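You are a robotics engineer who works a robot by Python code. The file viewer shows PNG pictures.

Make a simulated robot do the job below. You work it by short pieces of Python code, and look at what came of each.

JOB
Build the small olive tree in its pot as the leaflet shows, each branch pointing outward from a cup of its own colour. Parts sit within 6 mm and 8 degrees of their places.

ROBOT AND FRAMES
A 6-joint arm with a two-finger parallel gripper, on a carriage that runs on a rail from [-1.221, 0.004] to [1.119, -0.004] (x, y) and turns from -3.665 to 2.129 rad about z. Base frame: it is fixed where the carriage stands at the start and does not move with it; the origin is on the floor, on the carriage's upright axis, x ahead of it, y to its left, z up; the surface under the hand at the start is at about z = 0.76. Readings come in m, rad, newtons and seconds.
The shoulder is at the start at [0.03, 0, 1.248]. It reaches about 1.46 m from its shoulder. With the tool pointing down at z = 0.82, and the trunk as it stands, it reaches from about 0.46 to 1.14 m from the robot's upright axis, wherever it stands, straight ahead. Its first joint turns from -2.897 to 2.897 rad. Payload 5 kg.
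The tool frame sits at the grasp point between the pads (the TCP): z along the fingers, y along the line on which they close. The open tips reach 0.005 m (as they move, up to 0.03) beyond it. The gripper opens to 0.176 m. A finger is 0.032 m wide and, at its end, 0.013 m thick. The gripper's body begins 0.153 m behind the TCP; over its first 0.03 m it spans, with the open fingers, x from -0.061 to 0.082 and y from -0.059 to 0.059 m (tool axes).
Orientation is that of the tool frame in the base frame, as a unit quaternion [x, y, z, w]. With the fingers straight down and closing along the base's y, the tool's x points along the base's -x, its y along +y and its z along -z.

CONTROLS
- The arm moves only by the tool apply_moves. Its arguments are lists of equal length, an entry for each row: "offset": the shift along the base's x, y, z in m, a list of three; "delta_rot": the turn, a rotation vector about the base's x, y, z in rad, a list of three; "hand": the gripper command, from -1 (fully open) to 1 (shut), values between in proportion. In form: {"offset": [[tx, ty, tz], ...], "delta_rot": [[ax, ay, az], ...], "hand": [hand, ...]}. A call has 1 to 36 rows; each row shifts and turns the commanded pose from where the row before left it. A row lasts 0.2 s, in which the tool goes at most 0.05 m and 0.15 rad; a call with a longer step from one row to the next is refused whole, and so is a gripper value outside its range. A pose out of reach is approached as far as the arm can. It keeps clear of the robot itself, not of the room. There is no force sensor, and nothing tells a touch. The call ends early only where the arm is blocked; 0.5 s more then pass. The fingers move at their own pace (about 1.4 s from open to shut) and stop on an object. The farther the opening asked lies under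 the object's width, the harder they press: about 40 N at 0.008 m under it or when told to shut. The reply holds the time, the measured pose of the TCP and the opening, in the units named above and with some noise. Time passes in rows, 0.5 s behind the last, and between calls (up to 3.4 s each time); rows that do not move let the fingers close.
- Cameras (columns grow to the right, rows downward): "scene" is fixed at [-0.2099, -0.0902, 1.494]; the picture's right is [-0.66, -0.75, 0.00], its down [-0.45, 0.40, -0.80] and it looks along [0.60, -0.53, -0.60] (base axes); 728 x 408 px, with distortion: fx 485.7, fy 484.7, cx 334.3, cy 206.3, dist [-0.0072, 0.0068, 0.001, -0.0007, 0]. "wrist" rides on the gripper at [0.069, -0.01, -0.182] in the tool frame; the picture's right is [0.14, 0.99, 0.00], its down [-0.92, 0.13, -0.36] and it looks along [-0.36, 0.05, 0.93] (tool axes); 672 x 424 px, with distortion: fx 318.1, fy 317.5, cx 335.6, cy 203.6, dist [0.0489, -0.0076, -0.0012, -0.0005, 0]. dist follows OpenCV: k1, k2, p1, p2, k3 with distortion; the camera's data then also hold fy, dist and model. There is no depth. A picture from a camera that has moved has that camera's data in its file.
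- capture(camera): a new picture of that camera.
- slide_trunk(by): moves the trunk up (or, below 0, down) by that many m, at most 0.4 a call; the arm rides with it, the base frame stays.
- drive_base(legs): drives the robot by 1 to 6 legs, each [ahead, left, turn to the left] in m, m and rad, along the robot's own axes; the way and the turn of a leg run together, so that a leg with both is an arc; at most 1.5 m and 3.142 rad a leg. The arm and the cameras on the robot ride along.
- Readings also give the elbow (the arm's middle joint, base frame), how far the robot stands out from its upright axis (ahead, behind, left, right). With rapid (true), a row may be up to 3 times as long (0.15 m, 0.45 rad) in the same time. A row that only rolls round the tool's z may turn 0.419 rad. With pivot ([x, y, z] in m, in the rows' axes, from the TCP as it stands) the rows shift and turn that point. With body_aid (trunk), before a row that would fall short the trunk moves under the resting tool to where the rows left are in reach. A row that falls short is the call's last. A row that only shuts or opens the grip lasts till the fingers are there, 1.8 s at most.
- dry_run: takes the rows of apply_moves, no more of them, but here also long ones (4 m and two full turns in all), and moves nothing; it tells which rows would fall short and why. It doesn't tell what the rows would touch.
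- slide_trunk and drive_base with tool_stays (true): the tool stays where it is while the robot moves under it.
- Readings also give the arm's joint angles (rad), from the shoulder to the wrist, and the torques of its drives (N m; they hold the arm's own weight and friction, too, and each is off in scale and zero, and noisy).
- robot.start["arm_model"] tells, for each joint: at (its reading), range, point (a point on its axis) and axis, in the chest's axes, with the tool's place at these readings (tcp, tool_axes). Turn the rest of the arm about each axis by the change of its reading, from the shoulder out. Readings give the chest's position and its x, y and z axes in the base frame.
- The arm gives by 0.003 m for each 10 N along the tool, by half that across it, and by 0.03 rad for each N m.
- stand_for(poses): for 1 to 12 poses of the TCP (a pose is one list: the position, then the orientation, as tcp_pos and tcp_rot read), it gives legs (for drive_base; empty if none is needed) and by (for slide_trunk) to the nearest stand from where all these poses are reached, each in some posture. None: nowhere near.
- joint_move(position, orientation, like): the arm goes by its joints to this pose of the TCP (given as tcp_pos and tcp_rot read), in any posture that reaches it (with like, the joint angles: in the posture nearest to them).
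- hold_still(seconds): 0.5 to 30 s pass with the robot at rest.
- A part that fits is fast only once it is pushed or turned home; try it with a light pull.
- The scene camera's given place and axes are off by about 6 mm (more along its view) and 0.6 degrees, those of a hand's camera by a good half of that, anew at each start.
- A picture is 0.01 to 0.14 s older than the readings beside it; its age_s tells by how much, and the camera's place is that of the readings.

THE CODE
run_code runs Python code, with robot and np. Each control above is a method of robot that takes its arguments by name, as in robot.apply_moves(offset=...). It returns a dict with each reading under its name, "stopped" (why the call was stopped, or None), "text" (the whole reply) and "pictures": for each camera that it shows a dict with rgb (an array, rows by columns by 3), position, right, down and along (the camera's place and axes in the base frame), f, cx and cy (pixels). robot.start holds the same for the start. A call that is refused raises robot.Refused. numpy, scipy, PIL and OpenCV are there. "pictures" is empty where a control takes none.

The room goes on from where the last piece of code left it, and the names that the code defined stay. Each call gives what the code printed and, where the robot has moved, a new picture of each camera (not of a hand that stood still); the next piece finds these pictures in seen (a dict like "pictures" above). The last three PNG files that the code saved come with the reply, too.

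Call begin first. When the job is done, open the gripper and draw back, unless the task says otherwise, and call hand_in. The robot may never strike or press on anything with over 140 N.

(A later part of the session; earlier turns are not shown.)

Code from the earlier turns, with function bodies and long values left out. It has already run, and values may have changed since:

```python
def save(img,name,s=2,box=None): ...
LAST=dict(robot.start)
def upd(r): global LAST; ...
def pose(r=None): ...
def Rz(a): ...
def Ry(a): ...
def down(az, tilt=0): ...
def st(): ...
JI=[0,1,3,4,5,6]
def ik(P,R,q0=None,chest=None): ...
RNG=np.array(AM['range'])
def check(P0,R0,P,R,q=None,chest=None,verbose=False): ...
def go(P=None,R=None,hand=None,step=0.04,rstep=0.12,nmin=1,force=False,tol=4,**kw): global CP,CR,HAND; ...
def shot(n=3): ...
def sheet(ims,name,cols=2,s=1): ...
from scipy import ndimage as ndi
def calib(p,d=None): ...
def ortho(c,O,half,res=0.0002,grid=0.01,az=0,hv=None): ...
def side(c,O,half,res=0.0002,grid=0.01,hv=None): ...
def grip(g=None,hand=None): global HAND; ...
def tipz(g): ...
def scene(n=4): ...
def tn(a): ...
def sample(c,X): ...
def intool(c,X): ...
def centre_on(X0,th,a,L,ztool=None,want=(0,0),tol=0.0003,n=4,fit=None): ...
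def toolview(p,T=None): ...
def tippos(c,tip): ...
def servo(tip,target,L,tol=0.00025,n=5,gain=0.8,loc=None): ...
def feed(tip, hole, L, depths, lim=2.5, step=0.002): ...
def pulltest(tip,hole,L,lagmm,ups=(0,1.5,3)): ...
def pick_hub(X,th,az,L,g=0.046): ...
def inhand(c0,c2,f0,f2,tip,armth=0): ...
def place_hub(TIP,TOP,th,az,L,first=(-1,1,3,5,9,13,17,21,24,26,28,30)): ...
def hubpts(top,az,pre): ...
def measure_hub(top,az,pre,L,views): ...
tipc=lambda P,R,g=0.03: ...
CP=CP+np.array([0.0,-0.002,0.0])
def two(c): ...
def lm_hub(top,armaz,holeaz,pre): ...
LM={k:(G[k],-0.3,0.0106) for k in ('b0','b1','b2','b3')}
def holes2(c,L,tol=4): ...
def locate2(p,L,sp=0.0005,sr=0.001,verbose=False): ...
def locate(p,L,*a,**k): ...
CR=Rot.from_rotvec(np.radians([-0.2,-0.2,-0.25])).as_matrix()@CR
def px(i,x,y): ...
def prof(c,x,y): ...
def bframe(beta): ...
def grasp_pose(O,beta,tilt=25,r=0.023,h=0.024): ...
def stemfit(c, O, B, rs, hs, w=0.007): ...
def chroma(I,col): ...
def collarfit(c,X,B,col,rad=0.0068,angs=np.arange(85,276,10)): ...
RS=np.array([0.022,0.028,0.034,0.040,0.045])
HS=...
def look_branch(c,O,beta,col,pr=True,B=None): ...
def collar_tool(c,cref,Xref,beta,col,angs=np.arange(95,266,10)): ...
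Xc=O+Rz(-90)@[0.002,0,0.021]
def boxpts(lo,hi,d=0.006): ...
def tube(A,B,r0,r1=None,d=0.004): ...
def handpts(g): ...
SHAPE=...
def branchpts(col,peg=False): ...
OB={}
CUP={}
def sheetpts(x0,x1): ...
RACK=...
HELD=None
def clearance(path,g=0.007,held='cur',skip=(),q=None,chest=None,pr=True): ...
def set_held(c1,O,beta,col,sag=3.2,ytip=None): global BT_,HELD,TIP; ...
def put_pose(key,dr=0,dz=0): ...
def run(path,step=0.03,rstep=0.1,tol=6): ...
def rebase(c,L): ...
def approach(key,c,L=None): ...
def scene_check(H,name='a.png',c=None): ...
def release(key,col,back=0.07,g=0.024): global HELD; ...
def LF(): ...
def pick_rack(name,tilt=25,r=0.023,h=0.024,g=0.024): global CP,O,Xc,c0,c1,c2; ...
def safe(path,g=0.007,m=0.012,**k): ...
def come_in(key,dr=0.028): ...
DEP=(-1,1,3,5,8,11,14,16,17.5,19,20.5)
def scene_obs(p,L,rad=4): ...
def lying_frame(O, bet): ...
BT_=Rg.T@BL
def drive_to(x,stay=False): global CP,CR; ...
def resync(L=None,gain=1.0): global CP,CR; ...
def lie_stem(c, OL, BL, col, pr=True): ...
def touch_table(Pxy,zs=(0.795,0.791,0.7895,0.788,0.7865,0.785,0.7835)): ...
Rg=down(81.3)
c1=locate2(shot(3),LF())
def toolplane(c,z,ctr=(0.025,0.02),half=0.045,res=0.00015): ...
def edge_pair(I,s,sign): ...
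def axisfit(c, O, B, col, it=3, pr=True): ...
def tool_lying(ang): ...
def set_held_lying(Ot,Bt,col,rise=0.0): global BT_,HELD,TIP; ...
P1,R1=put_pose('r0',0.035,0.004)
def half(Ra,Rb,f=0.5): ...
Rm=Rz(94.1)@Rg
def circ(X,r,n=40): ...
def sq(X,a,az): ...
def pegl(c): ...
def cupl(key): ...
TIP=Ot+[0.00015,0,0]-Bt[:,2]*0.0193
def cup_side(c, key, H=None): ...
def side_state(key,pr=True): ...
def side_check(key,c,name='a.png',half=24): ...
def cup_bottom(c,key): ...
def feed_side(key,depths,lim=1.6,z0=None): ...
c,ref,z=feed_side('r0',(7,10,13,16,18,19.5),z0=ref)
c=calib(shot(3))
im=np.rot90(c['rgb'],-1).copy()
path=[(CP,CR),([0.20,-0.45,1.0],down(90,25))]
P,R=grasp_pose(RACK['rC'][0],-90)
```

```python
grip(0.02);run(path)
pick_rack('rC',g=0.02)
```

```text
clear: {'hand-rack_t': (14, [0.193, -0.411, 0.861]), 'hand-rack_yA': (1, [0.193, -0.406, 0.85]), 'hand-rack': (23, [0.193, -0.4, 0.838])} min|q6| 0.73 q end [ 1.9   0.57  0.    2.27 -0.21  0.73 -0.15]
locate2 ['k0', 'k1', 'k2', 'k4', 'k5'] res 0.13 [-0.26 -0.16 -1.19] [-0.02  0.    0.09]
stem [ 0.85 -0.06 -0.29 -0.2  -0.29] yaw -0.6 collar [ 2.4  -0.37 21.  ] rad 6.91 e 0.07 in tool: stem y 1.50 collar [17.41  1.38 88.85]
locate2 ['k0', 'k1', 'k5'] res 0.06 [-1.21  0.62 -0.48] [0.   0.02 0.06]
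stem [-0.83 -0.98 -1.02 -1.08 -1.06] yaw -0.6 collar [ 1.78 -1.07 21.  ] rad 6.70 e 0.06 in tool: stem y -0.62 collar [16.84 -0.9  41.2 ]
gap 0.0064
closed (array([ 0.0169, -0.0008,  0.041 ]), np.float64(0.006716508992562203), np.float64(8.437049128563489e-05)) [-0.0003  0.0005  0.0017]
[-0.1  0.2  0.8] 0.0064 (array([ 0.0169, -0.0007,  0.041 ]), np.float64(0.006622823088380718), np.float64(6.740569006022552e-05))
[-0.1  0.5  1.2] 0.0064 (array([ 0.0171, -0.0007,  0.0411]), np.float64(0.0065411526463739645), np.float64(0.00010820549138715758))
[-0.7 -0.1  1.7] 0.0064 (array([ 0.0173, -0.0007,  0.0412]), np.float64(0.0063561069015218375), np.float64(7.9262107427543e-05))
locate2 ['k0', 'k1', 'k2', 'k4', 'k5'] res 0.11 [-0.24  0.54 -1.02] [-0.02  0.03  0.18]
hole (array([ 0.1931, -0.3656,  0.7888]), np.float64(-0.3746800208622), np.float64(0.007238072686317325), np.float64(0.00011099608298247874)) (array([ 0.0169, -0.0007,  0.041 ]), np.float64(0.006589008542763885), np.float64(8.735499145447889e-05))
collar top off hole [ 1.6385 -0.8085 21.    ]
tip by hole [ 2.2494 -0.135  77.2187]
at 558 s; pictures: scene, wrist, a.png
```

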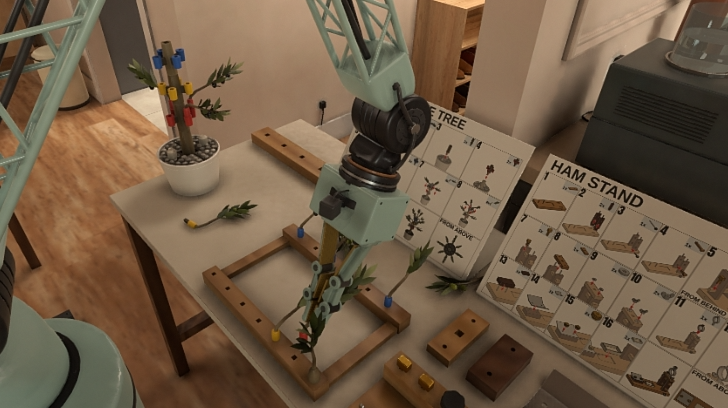

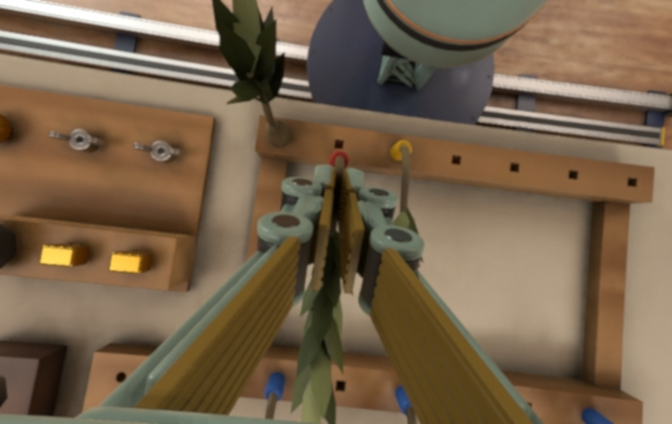

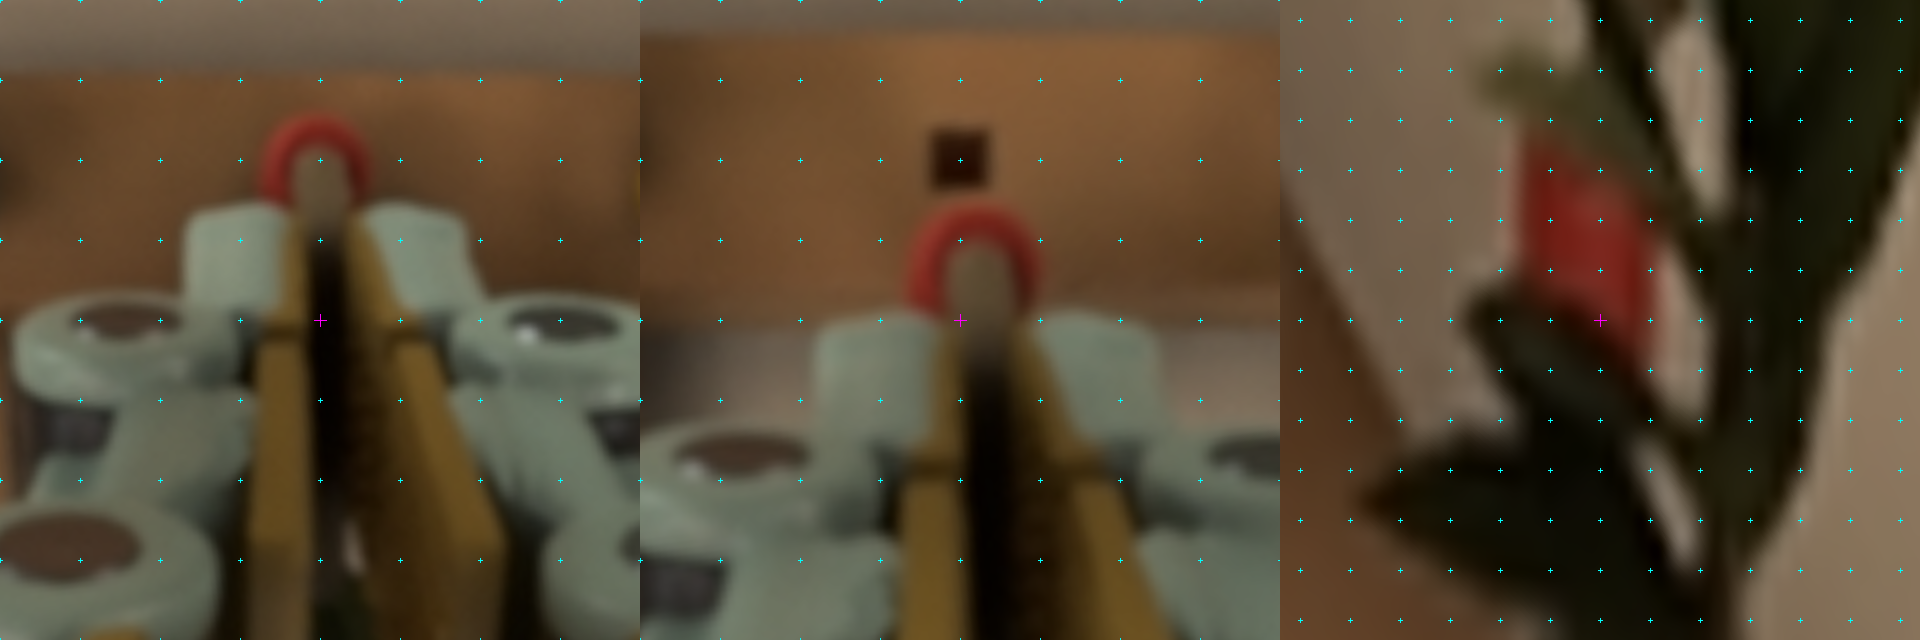

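```python
def set_from_collar(col,beta=-90,sag=3.3,yk=1.5):
    global BT_,TIP,HELD
    ct=collar_tool(c1,c1,Xc,beta,col)[0];BT_=c1['T'][1].T@Rz(beta)@Ry(sag)
    T0=TIP.copy();TIP=ct-BT_[:,2]*0.039;TIP[1]=0.75*(-0.0004+yk*(ct[1]+0.0004))+0.25*T0[1];TIP[0]=0.7*TIP[0]+0.3*T0[0]
    print('tip',TIP*1000,'was',T0*1000);HELD=TIP+(branchpts(col,True)+[0,0,.018])@BT_.T
set_from_collar('r')
go(CP+[0,-0.01,0.06],step=0.012,tol=6);go(np.r_[CP[:2],1.07],step=0.025,tol=6)
P,R=put_pose('r1',0.06,0.004)
path=[(CP,CR),([0.42,-0.42,1.10],down(135,15)),([0.58,-0.36,1.12],down(200,10)),([0.74,-0.36,1.10],down(250,15)),(P,R)]
safe(path);run(path)
c,H,LL=come_in('r1')
scene_check(H,c=c)
```

```text
tip [ 2.4244 -0.8036 77.2646] was [ 2.2494 -0.264  77.2187]
clear: {} min|q6| 0.52 q end [ 0.6   0.16  0.    2.3  -0.61  0.52 -1.75]
locate2 ['r1', 'y0', 'y1', 'u1', 'k0', 'k1', 'k3', 'k4', 'k5'] res 0.12 [ 0.35  0.83 -0.97] [ 0.13 -0.06  0.  ]
[ 0.5 -0.2  0.6] [-0.08 -0.16  0.08] (array([ 0.0163, -0.    ,  0.0408]), np.float64(0.006700104232906535), np.float64(0.0004453530480824003))
hole off nominal [0.23 0.05 0.2 ] ['y0', 'y1', 'u1', 'k0', 'k1', 'k3', 'k4', 'k5']
 servo d [-0.6   0.44  0.24] a [-0.17 -0.11  0.08]
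 servo d [-0.33 -0.03  0.  ] a [-0.28 -0.11  0.09]
['y0', 'u1', 'k0', 'k1', 'k3', 'k4', 'k5']
at 573 s; pictures: scene, wrist, a.png
```

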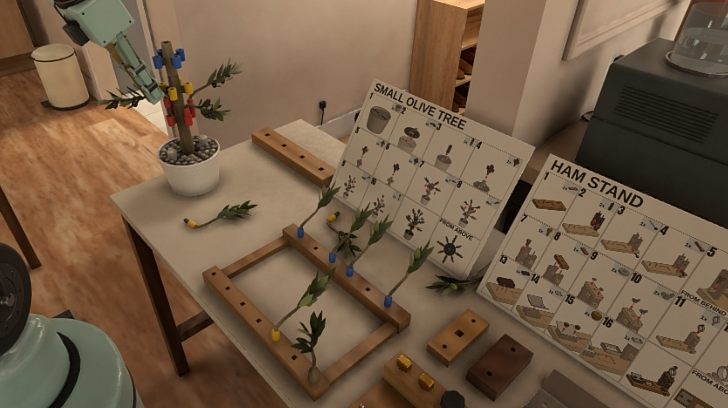

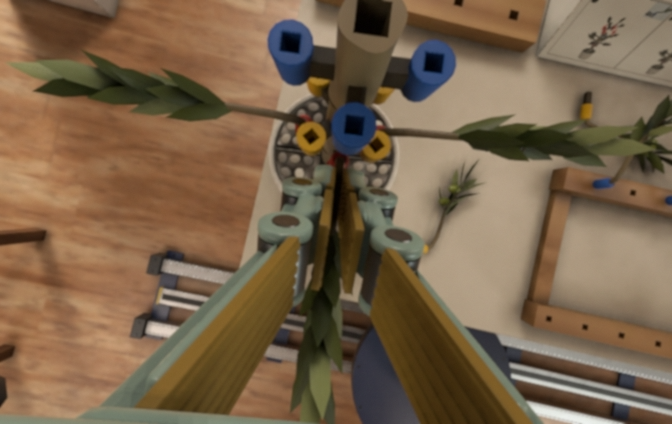

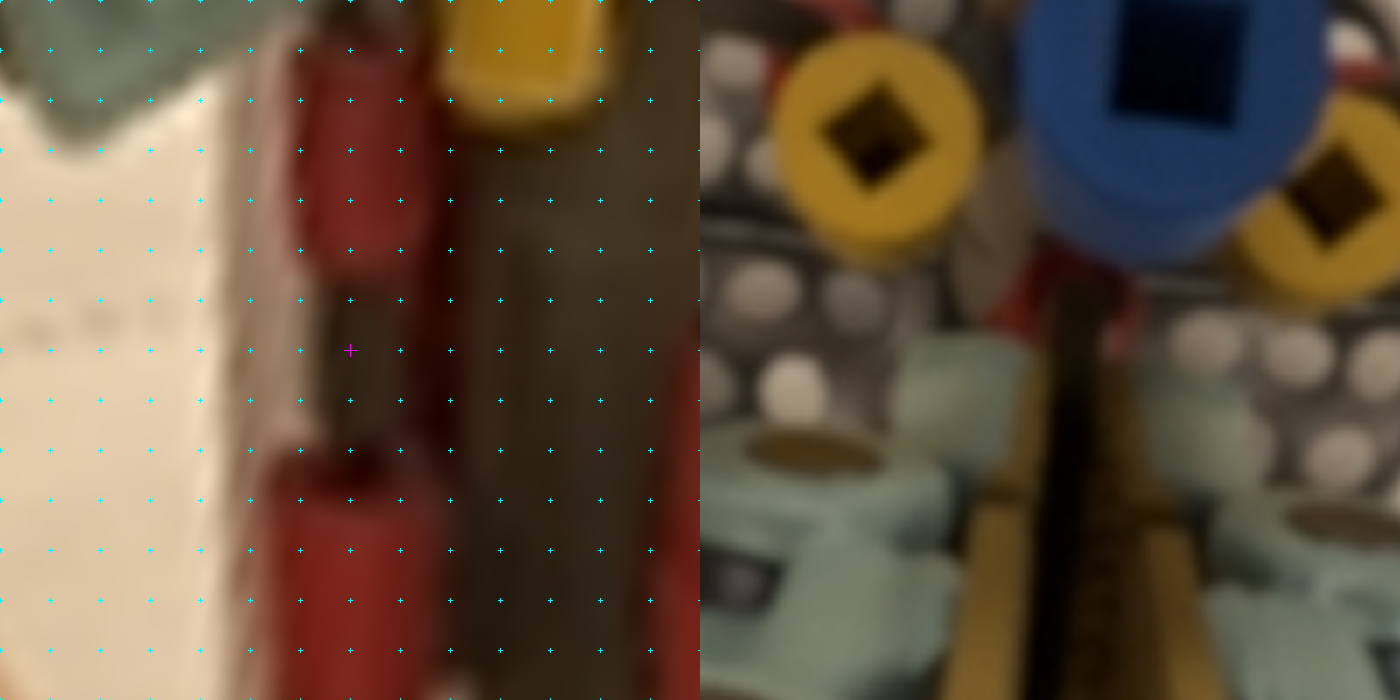

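```python
c=feed(TIP,H,LL,DEP[:-1]+(20,),lim=1.9)
scene_check(H,c=c)
```

```text
ask -1.0 tip [0.  0.3 1.4] lag 0.4 a [-0.29 -0.12  0.1 ] tq [ -1.67 -34.53 -23.77  -0.36  -0.84  -0.15] 0.0064
ask 1.0 tip [ 0.1  0.2 -1.2] lag -0.2 a [-0.3  -0.09  0.1 ] tq [ -1.6  -34.62 -23.42  -0.29  -0.82  -0.2 ] 0.0064
ask 3.0 tip [ 0.   0.2 -2.5] lag 0.5 a [-0.27 -0.1   0.1 ] tq [ -3.14 -34.17 -23.21  -0.37  -1.16  -0.03] 0.0064
ask 5.0 tip [-0.   0.3 -4.9] lag 0.1 a [-0.29 -0.11  0.11] tq [ -2.41 -38.09 -21.86  -0.39  -0.88  -0.25] 0.0064
ask 8.0 tip [-0.   0.2 -7.6] lag 0.4 a [-0.25 -0.09  0.09] tq [ -2.11 -35.   -21.92  -0.29  -1.13  -0.1 ] 0.0064
ask 11.0 tip [ -0.    0.3 -10.5] lag 0.5 a [-0.28 -0.14  0.09] tq [ -2.11 -34.79 -23.22  -0.43  -1.14  -0.07] 0.0064
ask 14.0 tip [  0.1   0.2 -14.3] lag -0.3 a [-0.26 -0.1   0.1 ] tq [ -0.32 -35.16 -23.54  -0.51  -0.64  -0.35] 0.0064
ask 16.0 tip [  0.1   0.3 -15.1] lag 0.9 a [-0.28 -0.13  0.1 ] tq [ -0.93 -33.46 -22.88  -0.4   -1.02  -0.42] 0.0064
ask 17.5 tip [  0.1   0.3 -16.7] lag 0.8 a [-0.29 -0.09  0.1 ] tq [ -1.4  -34.77 -21.75  -0.35  -0.82  -0.18] 0.0064
ask 19.0 tip [  0.1   0.3 -18.4] lag 0.6 a [-0.27 -0.08  0.08] tq [ -2.12 -32.9  -22.63  -0.35  -0.61  -0.24] 0.0064
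ask 20.0 tip [  0.1   0.1 -19.2] lag 0.8 a [-0.3  -0.13  0.06] tq [ -1.57 -34.37 -22.57  -0.05  -0.99  -0.5 ] 0.0064
at 581 s; pictures: scene, wrist, a.png
```

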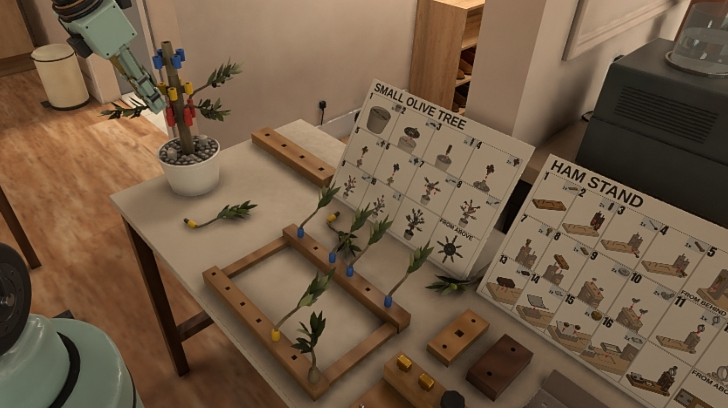

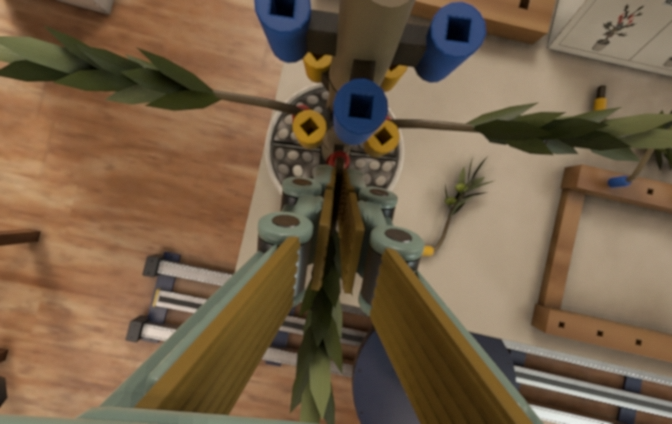

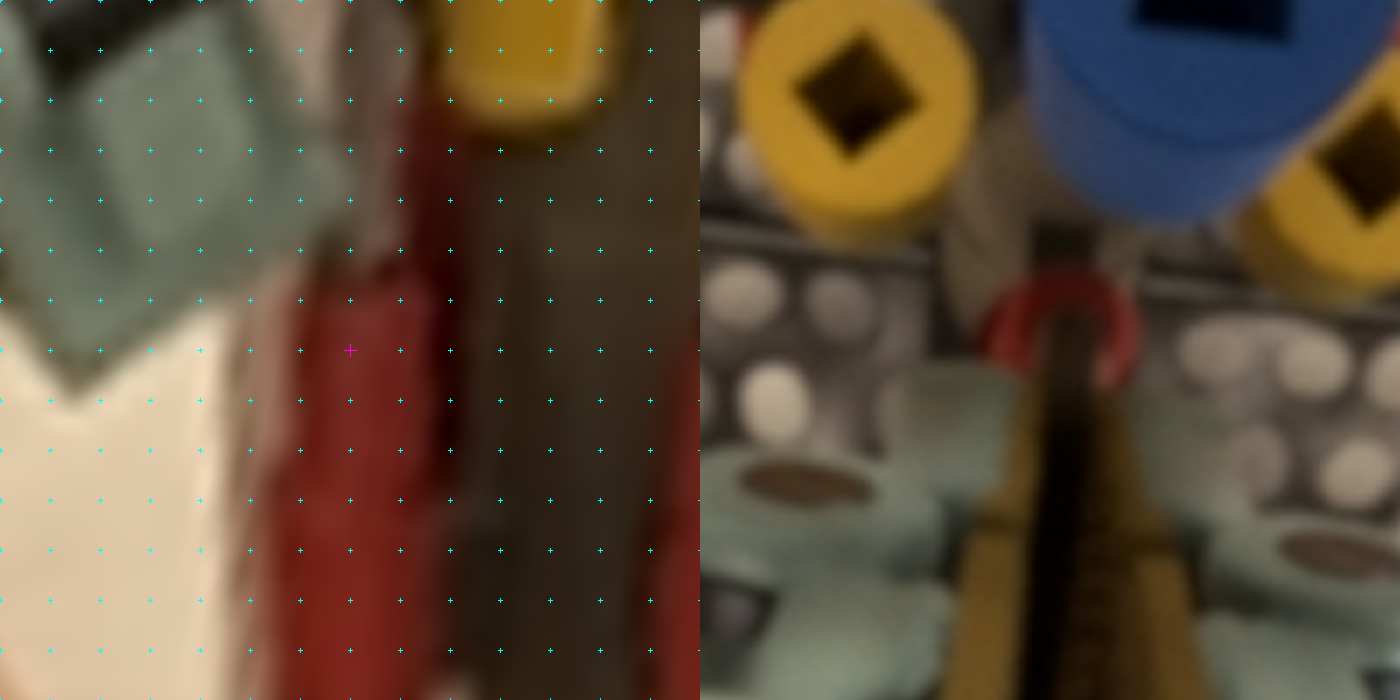

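```python
import inspect
print(st())
```

```text
tcp [ 0.7926 -0.4538  1.0178] err mm [0.7 0.5 1.8] deg [-0.28 -0.2   0.13] gap 0.0064 q [0.686, 0.236, 0.0, 2.25, -0.642, 0.461, -1.794] t 580.5
None
at 581 s; pictures: none, as the robot has not moved
```

```python
release('r1','r');print(st(),CP,CR.round(3));print(list(OB.keys()),list(LM.keys()))
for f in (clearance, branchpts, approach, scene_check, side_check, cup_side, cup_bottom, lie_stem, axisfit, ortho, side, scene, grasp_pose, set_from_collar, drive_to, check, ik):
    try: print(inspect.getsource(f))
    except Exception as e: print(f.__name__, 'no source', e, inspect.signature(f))
print(HS)
```

```text
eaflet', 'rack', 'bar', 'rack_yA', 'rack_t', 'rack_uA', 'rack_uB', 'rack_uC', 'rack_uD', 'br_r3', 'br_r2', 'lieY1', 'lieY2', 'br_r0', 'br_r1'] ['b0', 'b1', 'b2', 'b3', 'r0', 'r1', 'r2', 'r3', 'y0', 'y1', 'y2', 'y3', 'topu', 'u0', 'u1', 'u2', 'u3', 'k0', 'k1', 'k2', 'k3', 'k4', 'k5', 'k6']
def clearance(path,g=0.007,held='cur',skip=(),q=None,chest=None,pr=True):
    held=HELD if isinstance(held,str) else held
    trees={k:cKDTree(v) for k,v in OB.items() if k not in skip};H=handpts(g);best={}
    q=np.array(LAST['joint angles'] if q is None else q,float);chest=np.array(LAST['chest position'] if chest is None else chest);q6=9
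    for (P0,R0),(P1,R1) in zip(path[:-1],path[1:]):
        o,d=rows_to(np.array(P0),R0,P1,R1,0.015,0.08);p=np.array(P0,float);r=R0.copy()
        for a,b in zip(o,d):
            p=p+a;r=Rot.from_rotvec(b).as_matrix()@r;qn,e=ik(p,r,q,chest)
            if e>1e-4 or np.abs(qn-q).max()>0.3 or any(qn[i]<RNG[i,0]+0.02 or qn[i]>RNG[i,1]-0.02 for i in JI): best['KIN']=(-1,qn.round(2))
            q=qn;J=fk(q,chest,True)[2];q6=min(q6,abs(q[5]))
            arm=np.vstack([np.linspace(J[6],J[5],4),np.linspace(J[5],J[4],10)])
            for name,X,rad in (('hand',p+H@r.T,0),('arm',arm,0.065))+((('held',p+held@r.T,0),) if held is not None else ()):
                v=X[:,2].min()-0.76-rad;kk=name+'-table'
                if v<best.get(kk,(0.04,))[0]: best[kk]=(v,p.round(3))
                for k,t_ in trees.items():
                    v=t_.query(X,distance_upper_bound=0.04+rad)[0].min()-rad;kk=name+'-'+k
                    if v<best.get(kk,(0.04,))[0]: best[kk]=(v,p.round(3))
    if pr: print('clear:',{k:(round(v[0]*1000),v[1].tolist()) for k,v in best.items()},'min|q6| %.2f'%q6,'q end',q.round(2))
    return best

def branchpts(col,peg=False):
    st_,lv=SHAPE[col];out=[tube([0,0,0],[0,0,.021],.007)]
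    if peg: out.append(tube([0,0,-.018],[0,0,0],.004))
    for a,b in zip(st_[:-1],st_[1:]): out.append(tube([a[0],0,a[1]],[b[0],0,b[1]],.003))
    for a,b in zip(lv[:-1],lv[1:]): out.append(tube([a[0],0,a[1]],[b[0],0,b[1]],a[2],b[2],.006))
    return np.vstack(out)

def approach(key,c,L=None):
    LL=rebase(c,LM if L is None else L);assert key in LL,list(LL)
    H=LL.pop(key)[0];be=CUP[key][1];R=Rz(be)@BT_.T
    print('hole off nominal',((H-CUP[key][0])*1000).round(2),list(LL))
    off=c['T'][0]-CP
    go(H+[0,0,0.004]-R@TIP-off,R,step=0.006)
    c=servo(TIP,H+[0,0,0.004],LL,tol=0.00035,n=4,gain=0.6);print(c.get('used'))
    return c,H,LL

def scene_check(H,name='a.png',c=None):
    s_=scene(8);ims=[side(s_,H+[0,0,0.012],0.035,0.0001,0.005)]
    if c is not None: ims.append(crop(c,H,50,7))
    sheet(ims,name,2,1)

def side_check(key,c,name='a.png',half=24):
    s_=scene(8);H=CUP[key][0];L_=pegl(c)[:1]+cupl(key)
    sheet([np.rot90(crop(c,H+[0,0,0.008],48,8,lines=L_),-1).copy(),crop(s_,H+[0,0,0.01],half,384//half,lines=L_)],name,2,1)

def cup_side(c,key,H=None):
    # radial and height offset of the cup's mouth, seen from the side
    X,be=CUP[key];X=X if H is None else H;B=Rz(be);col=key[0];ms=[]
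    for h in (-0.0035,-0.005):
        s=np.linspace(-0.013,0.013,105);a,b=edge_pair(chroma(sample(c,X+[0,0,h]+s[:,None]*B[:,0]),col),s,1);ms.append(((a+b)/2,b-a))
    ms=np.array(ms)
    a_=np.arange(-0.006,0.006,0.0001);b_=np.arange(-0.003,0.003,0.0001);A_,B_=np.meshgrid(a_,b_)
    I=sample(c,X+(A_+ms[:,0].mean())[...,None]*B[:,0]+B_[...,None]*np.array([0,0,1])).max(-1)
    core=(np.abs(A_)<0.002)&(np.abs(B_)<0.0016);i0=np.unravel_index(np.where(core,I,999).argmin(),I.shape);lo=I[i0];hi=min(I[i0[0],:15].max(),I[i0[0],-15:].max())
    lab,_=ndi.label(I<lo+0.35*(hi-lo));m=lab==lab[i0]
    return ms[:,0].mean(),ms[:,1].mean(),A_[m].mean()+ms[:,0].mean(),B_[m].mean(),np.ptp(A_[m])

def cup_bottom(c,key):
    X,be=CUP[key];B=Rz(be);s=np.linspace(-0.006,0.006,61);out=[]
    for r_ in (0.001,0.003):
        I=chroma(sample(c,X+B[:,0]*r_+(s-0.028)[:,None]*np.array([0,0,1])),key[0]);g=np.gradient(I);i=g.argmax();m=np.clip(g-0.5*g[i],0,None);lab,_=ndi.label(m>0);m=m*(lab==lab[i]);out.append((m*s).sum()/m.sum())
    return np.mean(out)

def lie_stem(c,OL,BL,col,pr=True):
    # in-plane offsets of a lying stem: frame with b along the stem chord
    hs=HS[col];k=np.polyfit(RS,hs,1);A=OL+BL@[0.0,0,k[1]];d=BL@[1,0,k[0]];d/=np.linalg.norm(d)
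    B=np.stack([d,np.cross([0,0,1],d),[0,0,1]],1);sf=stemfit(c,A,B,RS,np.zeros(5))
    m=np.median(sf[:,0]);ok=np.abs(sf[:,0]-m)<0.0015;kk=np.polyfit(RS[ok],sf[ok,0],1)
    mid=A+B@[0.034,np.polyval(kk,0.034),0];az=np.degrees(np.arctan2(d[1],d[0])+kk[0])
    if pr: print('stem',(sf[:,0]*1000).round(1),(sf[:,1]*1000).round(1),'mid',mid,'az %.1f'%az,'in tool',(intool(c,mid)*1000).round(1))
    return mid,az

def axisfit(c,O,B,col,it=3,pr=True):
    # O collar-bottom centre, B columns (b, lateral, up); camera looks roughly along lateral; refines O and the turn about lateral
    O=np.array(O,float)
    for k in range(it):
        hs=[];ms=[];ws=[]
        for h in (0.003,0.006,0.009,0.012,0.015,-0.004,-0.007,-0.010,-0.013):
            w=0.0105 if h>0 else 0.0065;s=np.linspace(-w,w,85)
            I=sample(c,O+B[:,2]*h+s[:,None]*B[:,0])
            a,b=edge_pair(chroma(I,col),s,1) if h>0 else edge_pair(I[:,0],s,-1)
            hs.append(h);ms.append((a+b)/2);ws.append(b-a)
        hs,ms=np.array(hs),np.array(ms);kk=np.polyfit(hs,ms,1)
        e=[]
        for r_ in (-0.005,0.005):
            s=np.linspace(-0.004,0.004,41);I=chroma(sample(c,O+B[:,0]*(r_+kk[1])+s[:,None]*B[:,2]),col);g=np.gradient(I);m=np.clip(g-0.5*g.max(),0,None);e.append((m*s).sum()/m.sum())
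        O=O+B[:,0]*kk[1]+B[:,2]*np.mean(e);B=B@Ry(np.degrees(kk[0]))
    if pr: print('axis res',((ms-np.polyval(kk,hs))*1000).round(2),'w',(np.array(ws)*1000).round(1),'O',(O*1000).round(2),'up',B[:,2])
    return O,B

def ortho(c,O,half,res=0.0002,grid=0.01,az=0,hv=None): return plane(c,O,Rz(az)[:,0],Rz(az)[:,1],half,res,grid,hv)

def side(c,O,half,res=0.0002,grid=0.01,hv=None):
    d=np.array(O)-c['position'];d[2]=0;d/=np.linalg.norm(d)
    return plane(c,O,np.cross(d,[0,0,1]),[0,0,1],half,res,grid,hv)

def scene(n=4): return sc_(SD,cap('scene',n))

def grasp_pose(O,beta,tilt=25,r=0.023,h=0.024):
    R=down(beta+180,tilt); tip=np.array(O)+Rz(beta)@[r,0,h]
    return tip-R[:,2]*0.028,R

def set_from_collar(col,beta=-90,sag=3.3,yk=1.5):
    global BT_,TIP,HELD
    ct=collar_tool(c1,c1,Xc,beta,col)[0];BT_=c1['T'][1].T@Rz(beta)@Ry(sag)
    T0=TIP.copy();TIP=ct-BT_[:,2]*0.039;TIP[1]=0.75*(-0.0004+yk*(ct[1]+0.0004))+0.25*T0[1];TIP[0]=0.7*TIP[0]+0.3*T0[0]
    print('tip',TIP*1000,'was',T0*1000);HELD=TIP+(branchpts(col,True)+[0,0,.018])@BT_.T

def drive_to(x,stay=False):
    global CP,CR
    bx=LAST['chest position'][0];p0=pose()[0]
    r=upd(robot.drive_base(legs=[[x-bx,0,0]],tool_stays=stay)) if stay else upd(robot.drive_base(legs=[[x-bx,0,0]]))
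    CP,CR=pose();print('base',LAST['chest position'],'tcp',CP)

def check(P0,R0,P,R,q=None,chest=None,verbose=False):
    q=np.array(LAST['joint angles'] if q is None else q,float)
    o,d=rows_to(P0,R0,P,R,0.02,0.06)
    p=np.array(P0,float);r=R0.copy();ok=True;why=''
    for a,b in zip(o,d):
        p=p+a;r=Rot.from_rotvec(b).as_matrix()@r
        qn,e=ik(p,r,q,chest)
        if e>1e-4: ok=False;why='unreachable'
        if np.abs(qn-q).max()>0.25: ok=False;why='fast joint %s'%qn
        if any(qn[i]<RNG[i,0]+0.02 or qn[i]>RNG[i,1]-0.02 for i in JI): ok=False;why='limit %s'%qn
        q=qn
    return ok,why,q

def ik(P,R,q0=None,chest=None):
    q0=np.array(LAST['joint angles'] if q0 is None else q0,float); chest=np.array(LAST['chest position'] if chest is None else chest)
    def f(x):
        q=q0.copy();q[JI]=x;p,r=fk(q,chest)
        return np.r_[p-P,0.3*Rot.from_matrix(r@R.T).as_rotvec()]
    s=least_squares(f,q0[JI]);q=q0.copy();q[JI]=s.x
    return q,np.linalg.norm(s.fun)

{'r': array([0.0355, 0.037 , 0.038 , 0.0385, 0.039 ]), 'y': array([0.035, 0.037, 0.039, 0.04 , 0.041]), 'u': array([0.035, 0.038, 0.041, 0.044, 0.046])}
at 584 s; pictures: scene, wrist
```

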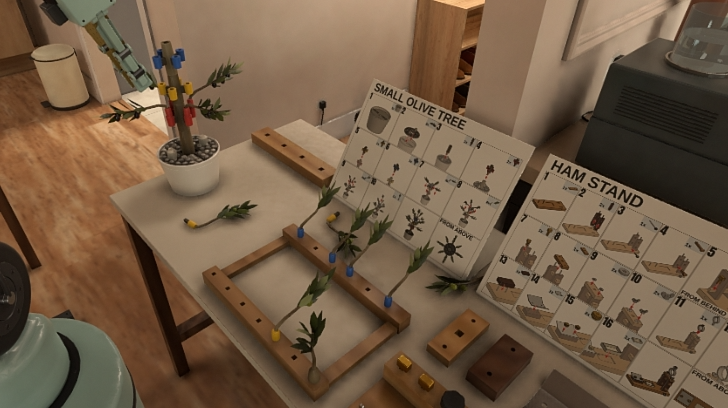

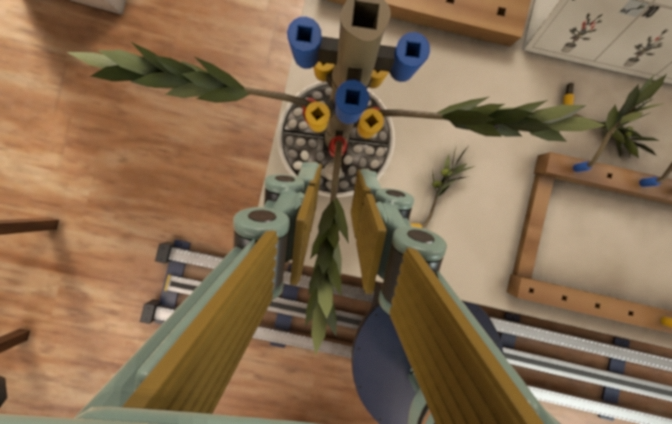

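```python
st();print(CP,CR.round(3),LAST['chest position']);print(list(OB.keys()));print(SHAPE);print(RS)
print({k:(v.min(0).round(3),v.max(0).round(3)) for k,v in OB.items()})
```

```text
tcp [ 0.7896 -0.4289  1.0826] err mm [ 0.1 -0.3  1.6] deg [ 0.37 -0.16  0.21] gap 0.024 q [0.653, 0.138, 0.0, 2.204, -0.496, 0.595, -1.93] t 583.6
[ 0.7895 -0.4286  1.081 ] [[ 0.083 -0.996  0.034]
 [-0.926 -0.089 -0.368]
 [ 0.369 -0.001 -0.929]] [0.3495, -0.0021, 1.0513]
['tree', 'pot', 'leaflet', 'rack', 'bar', 'rack_yA', 'rack_t', 'rack_uA', 'rack_uB', 'rack_uC', 'rack_uD', 'br_r3', 'br_r2', 'lieY1', 'lieY2', 'br_r0', 'br_r1']
{'r': ([(0, 0.021), (0.015, 0.034), (0.05, 0.039)], [(0.05, 0.04, 0.004), (0.08, 0.047, 0.026), (0.13, 0.052, 0.028), (0.172, 0.06, 0.008)]), 'y': ([(0, 0.021), (0.015, 0.033), (0.05, 0.042)], [(0.05, 0.043, 0.004), (0.08, 0.058, 0.028), (0.11, 0.07, 0.03), (0.14, 0.082, 0.008)]), 'u': ([(0, 0.021), (0.015, 0.034), (0.05, 0.048)], [(0.05, 0.049, 0.004), (0.072, 0.066, 0.028), (0.095, 0.082, 0.03), (0.115, 0.098, 0.008)]), 't': ([(0, 0.021), (0, 0.05), (0, 0.085)], [(0, 0.085, 0.004), (0, 0.115, 0.03), (0, 0.145, 0.032), (0, 0.17, 0.01)])}
[0.022 0.028 0.034 0.04  0.045]
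{'tree': (array([ 0.762, -0.551,  0.85 ]), array([ 0.836, -0.477,  1.13 ])), 'pot': (array([ 0.721, -0.592,  0.76 ]), array([ 0.877, -0.436,  0.883])), 'leaflet': (array([-0.45 , -0.892,  0.762]), array([ 0.536, -0.737,  1.022])), 'rack': (array([ 0.124, -0.583,  0.76 ]), array([ 0.471, -0.349,  0.789])), 'bar': (array([ 0.555, -0.8  ,  0.76 ]), array([ 0.875, -0.745,  0.79 ])), 'rack_yA': (array([ 0.215, -0.509,  0.789]), array([ 0.275, -0.359,  0.887])), 'rack_t': (array([ 0.109, -0.397,  0.789]), array([ 0.173, -0.333,  0.959])), 'rack_uA': (array([ 0.397, -0.686,  0.789]), array([ 0.457, -0.559,  0.895])), 'rack_uB': (array([ 0.293, -0.686,  0.789]), array([ 0.353, -0.559,  0.895])), 'rack_uC': (array([ 0.241, -0.686,  0.789]), array([ 0.301, -0.559,  0.895])), 'rack_uD': (array([ 0.137, -0.686,  0.789]), array([ 0.197, -0.559,  0.895])), 'br_r3': (array([ 0.784, -0.716,  0.965]), array([ 0.842, -0.536,  1.045])), 'br_r2': (array([ 0.597, -0.557,  0.965]), array([ 0.777, -0.499,  1.045])), 'lieY1': (array([ 0.571, -0.573,  0.737]), array([ 0.672, -0.414,  0.797])), 'lieY2': (array([ 0.307, -0.708,  0.737]), array([ 0.459, -0.596,  0.797])), 'br_r0': (array([ 0.821, -0.53 ,  0.965]), array([ 1.001, -0.471,  1.045])), 'br_r1': (array([ 0.756, -0.492,  0.965]), array([ 0.814, -0.313,  1.045]))}
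at 584 s; pictures: none, as the robot has not moved
```

```python
Ot0=np.array([0.039,0.029,0.021]);set_held_lying(Ot0,tool_lying(14),'y',0);HY=HELD.copy();HELD=None
def qsolve(P,R,chest,n=14):
    out=[];rng=np.random.default_rng(0)
    for i in range(n):
        q0=np.array([rng.uniform(-1.5,1.5),0.3,0,2.0,rng.uniform(-2.5,2.5),rng.uniform(-1.5,1.5),rng.uniform(-2.8,2.8)])
        q,e=ik(P,R,q0,chest)
        if e<1e-5 and all(RNG[j,0]+0.03<q[j]<RNG[j,1]-0.03 for j in JI) and not any(np.abs(q-o).max()<0.05 for o in out): out.append(q)
    return out
print(RNG)
for key in ('y3','y0','y1','y2'):
    P,R=put_pose(key,0,-0.019);print(key,P.round(3),R[:,2].round(2))
    for bx in (0.1,0.25,0.4,0.55,0.7):
        ch=[bx,-0.002,1.05]
        for q in qsolve(P,R,ch):
            b=clearance([put_pose(key,0,-0.019),put_pose(key,0,0.004)],0.022,held=None,q=q,chest=ch,pr=False)
            print('  ',bx,q.round(2),{k:round(v[0]*1000) for k,v in b.items()})
```

```text
[[-2.8623  2.8623]
 [-1.4661  2.0595]
 [ 0.      0.    ]
 [ 0.0349  2.5656]
 [-2.8623  2.8623]
 [-2.0071  2.0071]
 [-3.002   3.002 ]]
y3 [ 0.858 -0.536  1.072] [-0.64 -0.77  0.  ]
   0.1 [ 0.29  1.05  0.    1.2   1.83 -1.88 -2.18] {'hand-tree': 7, 'hand-br_r0': 7}
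   0.1 [ 0.29  1.05  0.    1.2  -1.31  1.88  0.96] {'hand-tree': 7, 'hand-br_r0': 7}
   0.25 [ 0.34  0.88  0.    1.64  1.86 -1.77 -1.91] {'hand-tree': 7, 'hand-br_r0': 7}
   0.25 [ 0.34  0.88  0.    1.64 -1.28  1.77  1.23] {'hand-tree': 7, 'hand-br_r0': 7}
   0.4 [ 0.41  0.76  0.    2.    1.83 -1.68 -1.7 ] {'hand-tree': 7, 'hand-br_r0': 7}
   0.4 [ 0.41  0.76  0.    2.   -1.31  1.68  1.44] {'hand-tree': 7, 'hand-br_r0': 7}
   0.55 [ 0.52  0.68  0.    2.3   1.75 -1.6  -1.49] {'hand-tree': 7, 'hand-br_r0': 7}
   0.55 [ 0.51  0.68  0.    2.3  -1.4   1.6   1.65] {'hand-tree': 7, 'hand-br_r0': 7}
y0 [ 0.821 -0.455  1.072] [ 0.77 -0.64  0.  ]
   0.1 [ 0.51  0.65  0.    2.44  0.19 -1.52 -1.34] {'hand-tree': 7, 'hand-br_r1': 7}
y1 [ 0.74  -0.492  1.072] [0.64 0.77 0.  ]
   0.1 [ 1.08  0.89  0.    1.62 -1.89 -1.8  -0.73] {'hand-tree': 7, 'hand-br_r2': 7}
   0.1 [1.08 0.89 0.   1.62 1.25 1.8  2.41] {'hand-tree': 7, 'hand-br_r2': 7}
   0.25 [ 1.25  0.83  0.    1.78 -2.07 -1.84 -0.86] {'hand-tree': 7, 'hand-br_r2': 7}
   0.25 [1.25 0.83 0.   1.78 1.08 1.84 2.28] {'hand-tree': 7, 'hand-br_r2': 7}
   0.4 [ 1.44  0.8   0.    1.87 -2.26 -1.89 -0.97] {'hand-tree': 7, 'hand-br_r2': 7}
   0.4 [1.44 0.8  0.   1.87 0.88 1.89 2.18] {'hand-tree': 7, 'hand-br_r2': 7}
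   0.55 [ 1.64  0.8   0.    1.88 -2.47 -1.95 -1.04] {'hand-tree': 7, 'hand-br_r2': 7}
   0.55 [1.64 0.8  0.   1.88 0.68 1.95 2.1 ] {'hand-tree': 7, 'hand-br_r2': 7}
y2 [ 0.777 -0.574  1.072] [-0.77  0.64  0.  ]
at 584 s; pictures: none, as the robot has not moved
```

```python
HELD=None
path=[(CP,CR),(np.array([0.77,-0.38,1.13]),down(265,18)),(np.array([0.66,-0.37,1.12]),down(215,8)),(np.array([0.62,-0.39,1.05]),down(188,0)),(np.array([0.62,-0.40,0.92]),down(188,0))]
safe(path,0.024);run(path);st()
c=locate2(shot(3),LF(),verbose=True)
sheet([ortho(c,[0.62,-0.47,0.767],0.11,0.0003)],'a.png',1,1)
```

```text
clear: {'hand-tree': (35, [0.786, -0.419, 1.091]), 'hand-br_r1': (22, [0.786, -0.419, 1.091])} min|q6| 0.43 q end [ 1.03  0.29  0.    2.42 -0.    0.43 -1.17]
tcp [ 0.6199 -0.3994  0.9236] err mm [-0.1  0.6  3.6] deg [-0.11 -0.01  0.02] gap 0.024 q [1.025, 0.284, 0.0, 2.421, -0.005, 0.436, -1.162] t 589.6
locate2: none
at 590 s; pictures: scene, wrist, a.png
```

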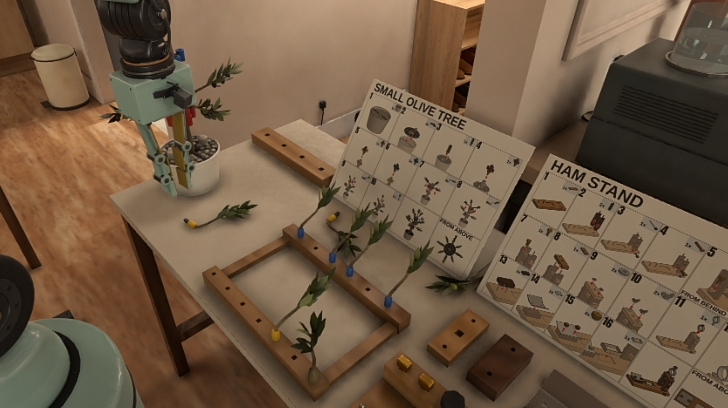

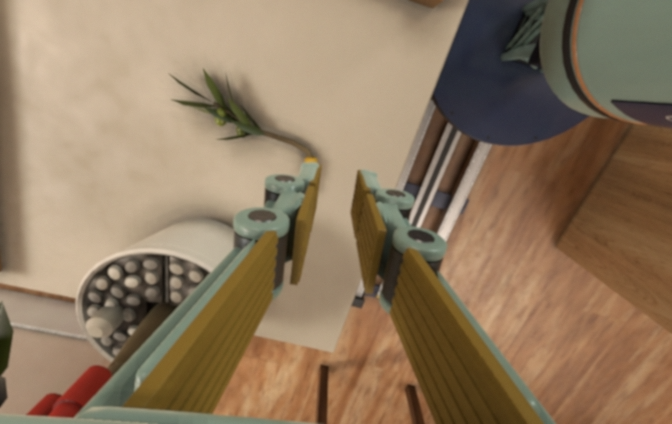

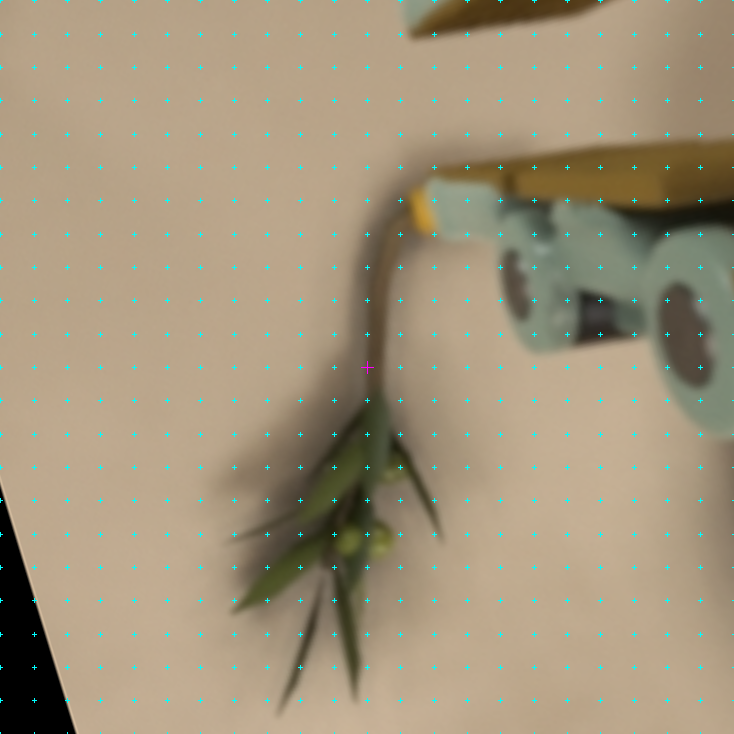

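```python
path=[(CP,CR),(np.array([0.648,-0.415,0.88]),down(192,0)),(np.array([0.652,-0.42,0.82]),down(192,0))]
safe(path,0.03,skip=('lieY1',));grip(0.03);run(path,step=0.02);st()
c=locate2(shot(3),LF(),verbose=True)
sheet([ortho(c,[0.64,-0.44,0.767],0.05,0.00015)],'a.png',1,1)
```

```text
clear: {'hand-br_r2': (18, [0.652, -0.42, 0.82]), 'hand-table': (31, [0.652, -0.42, 0.82]), 'arm-br_r2': (35, [0.652, -0.42, 0.82])} min|q6| 0.23 q end [ 0.99  0.5   0.    2.42 -0.    0.23 -1.2 ]
tcp [ 0.652  -0.4204  0.8221] err mm [ 0.  -0.4  2.1] deg [-0.13  0.1  -0.18] gap 0.0303 q [0.99, 0.492, 0.0, 2.417, -0.012, 0.23, -1.185] t 593.6
locate2: none
at 594 s; pictures: scene, wrist, a.png
```

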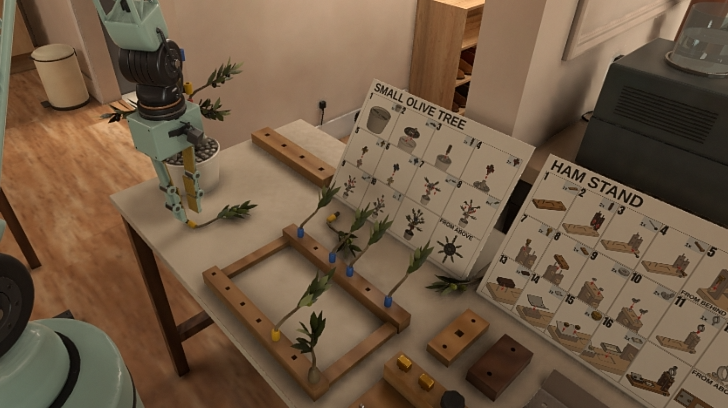

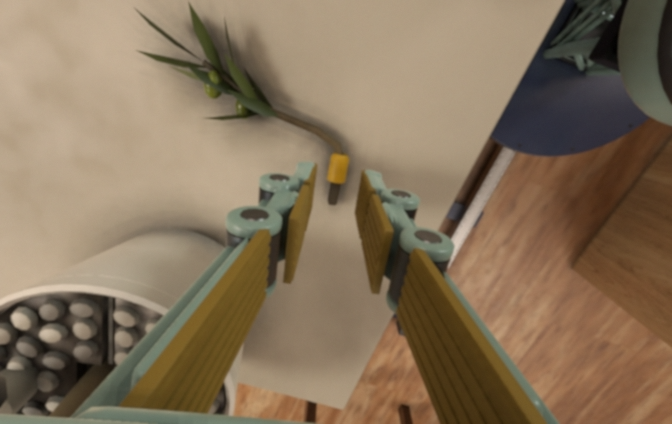

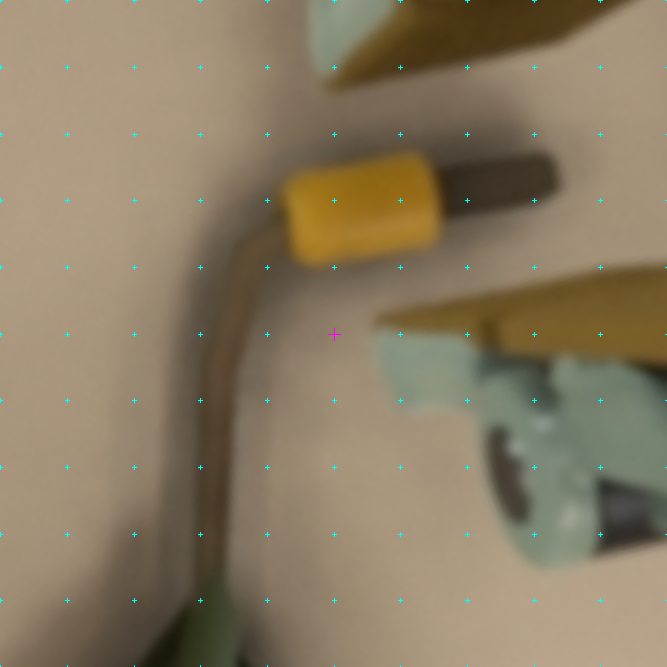

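```python
print([round(tipz(g),4) for g in (0.006,0.013,0.016,0.024,0.03)])
grip(0.024)
path=[(CP,CR),(np.array([0.6505,-0.4198,0.80]),down(189.3,0)),(np.array([0.6505,-0.4198,0.7895]),down(189.3,0))]
clearance(path,0.024,skip=('lieY1',));run(path,step=0.006);st()
c=calib(shot(3));print(c['T'][0])
sheet([ortho(c,[0.64,-0.44,0.767],0.05,0.00015)],'a.png',1,1)
```

```text
[0.0271, 0.0279, 0.0282, 0.0289, 0.0293]
clear: {'hand-table': (1, [0.65, -0.42, 0.79]), 'hand-br_r2': (19, [0.651, -0.42, 0.81]), 'arm-br_r2': (22, [0.65, -0.42, 0.79])} min|q6| 0.16 q end [ 1.    0.55  0.    2.43  0.    0.16 -1.16]
tcp [ 0.6507 -0.4211  0.7925] err mm [ 0.2 -1.3  3. ] deg [-0.12  0.1  -0.12] gap 0.024 q [0.993, 0.55, 0.0, 2.428, -0.016, 0.162, -1.138] t 596.3
[ 0.6507 -0.421   0.7916]
at 596 s; pictures: scene, wrist, a.png
```

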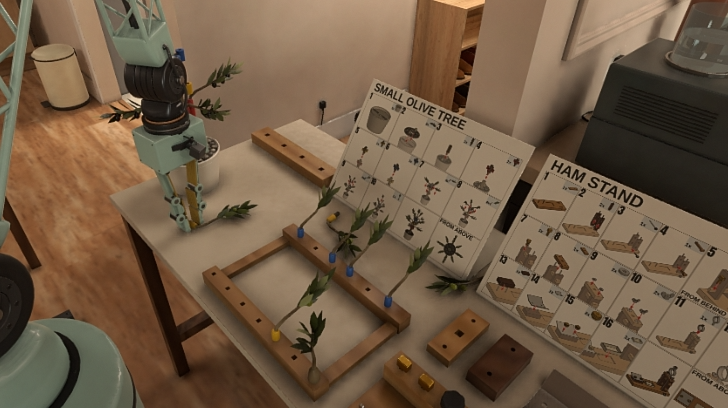

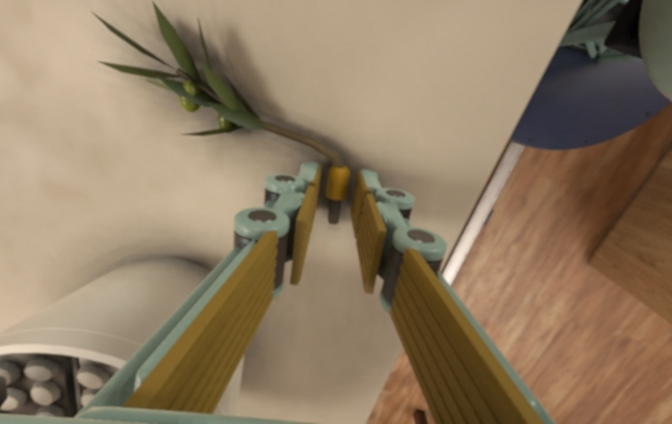

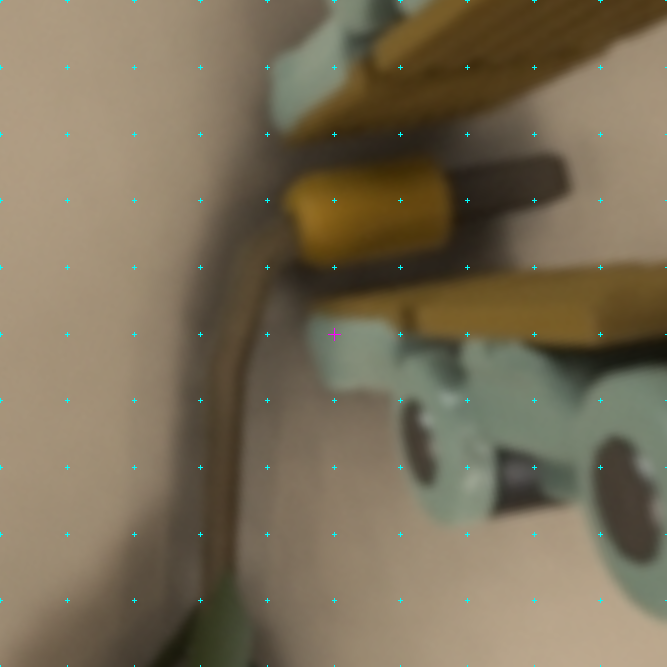

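```python
go(CP+[0,0.0005,-0.002],step=0.002,tol=6);st()
print(grip(0.009));upd(robot.hold_still(seconds=0.5));z_g=pose()[0][2];print(LAST['finger_gap'],z_g)
go(CP+[0,0,0.018],step=0.005,tol=6);st()
c=calib(shot(2));sheet([ortho(c,[0.63,-0.46,0.782],0.09,0.0003)],'a.png',1,1)
```

```text
tcp [ 0.6503 -0.4194  0.7891] err mm [-0.2 -0.1  1.6] deg [-0.12  0.1  -0.12] gap 0.024 q [0.995, 0.555, 0.0, 2.429, -0.016, 0.155, -1.14] t 596.9
0.0141
0.0141 0.7892
tcp [ 0.6503 -0.4193  0.8068] err mm [-0.2  0.   1.3] deg [-0.23 -0.02 -0.12] gap 0.0141 q [0.993, 0.52, 0.0, 2.424, -0.01, 0.194, -1.145] t 599.3
at 599 s; pictures: scene, wrist, a.png
```

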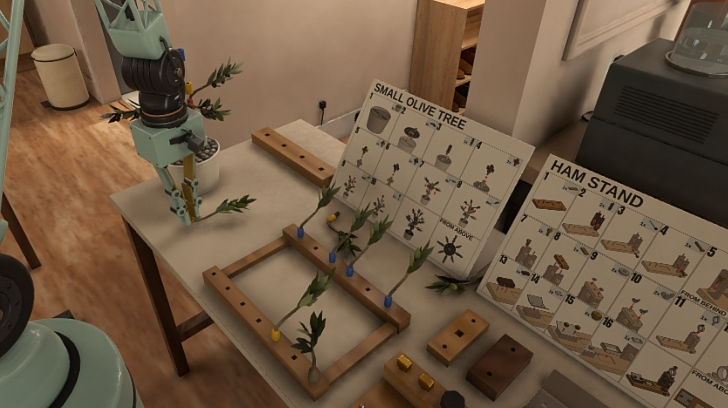

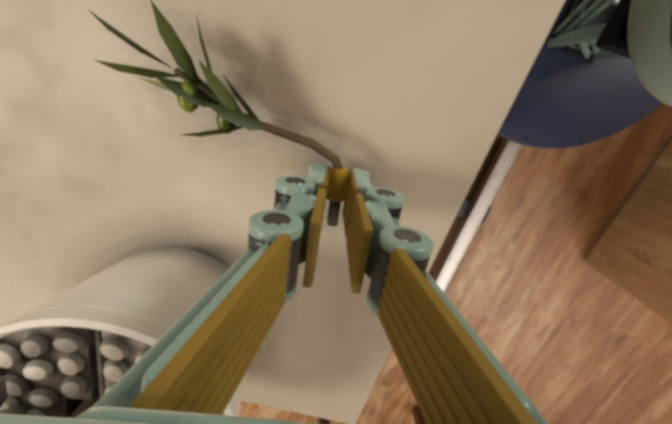

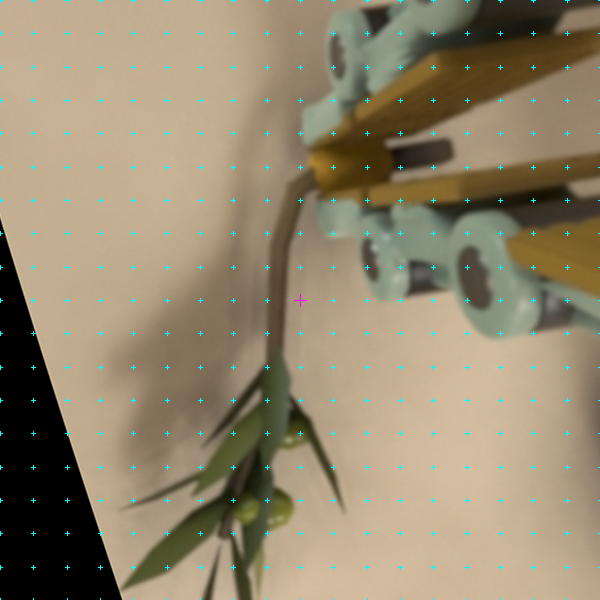

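```python
go(CP+[0,0.015,0],step=0.008,tol=6)
drive_to(0.27);st()
c=calib(shot(2));im0=ortho(c,[0.55,-0.45,0.782],0.1,0.0004)
P=CP.copy();P[2]=0.7905;go(P,step=0.004,tol=6);st()
if pose()[0][2]>0.7905: go(CP-[0,0,pose()[0][2]-0.7897],step=0.002,tol=6);st()
grip(0.024);go(CP+[0,0,0.03],step=0.006,tol=6)
c=calib(shot(3));sheet([im0,ortho(c,[0.55,-0.45,0.767],0.1,0.0004)],'a.png',2,1)
```

```text
base [0.2721, -0.0008, 1.0504] tcp [ 0.5729 -0.4052  0.8066]
tcp [ 0.5729 -0.4052  0.8066] err mm [0. 0. 0.] deg [0. 0. 0.] gap 0.0141 q [0.976, 0.515, 0.0, 2.449, -0.017, 0.178, -1.121] t 601.2
tcp [ 0.5736 -0.4055  0.7905] err mm [ 0.7 -0.3  0. ] deg [0. 0. 0.] gap 0.0141 q [0.977, 0.546, 0.0, 2.454, -0.014, 0.141, -1.124] t 602.4
at 605 s; pictures: scene, wrist, a.png
```

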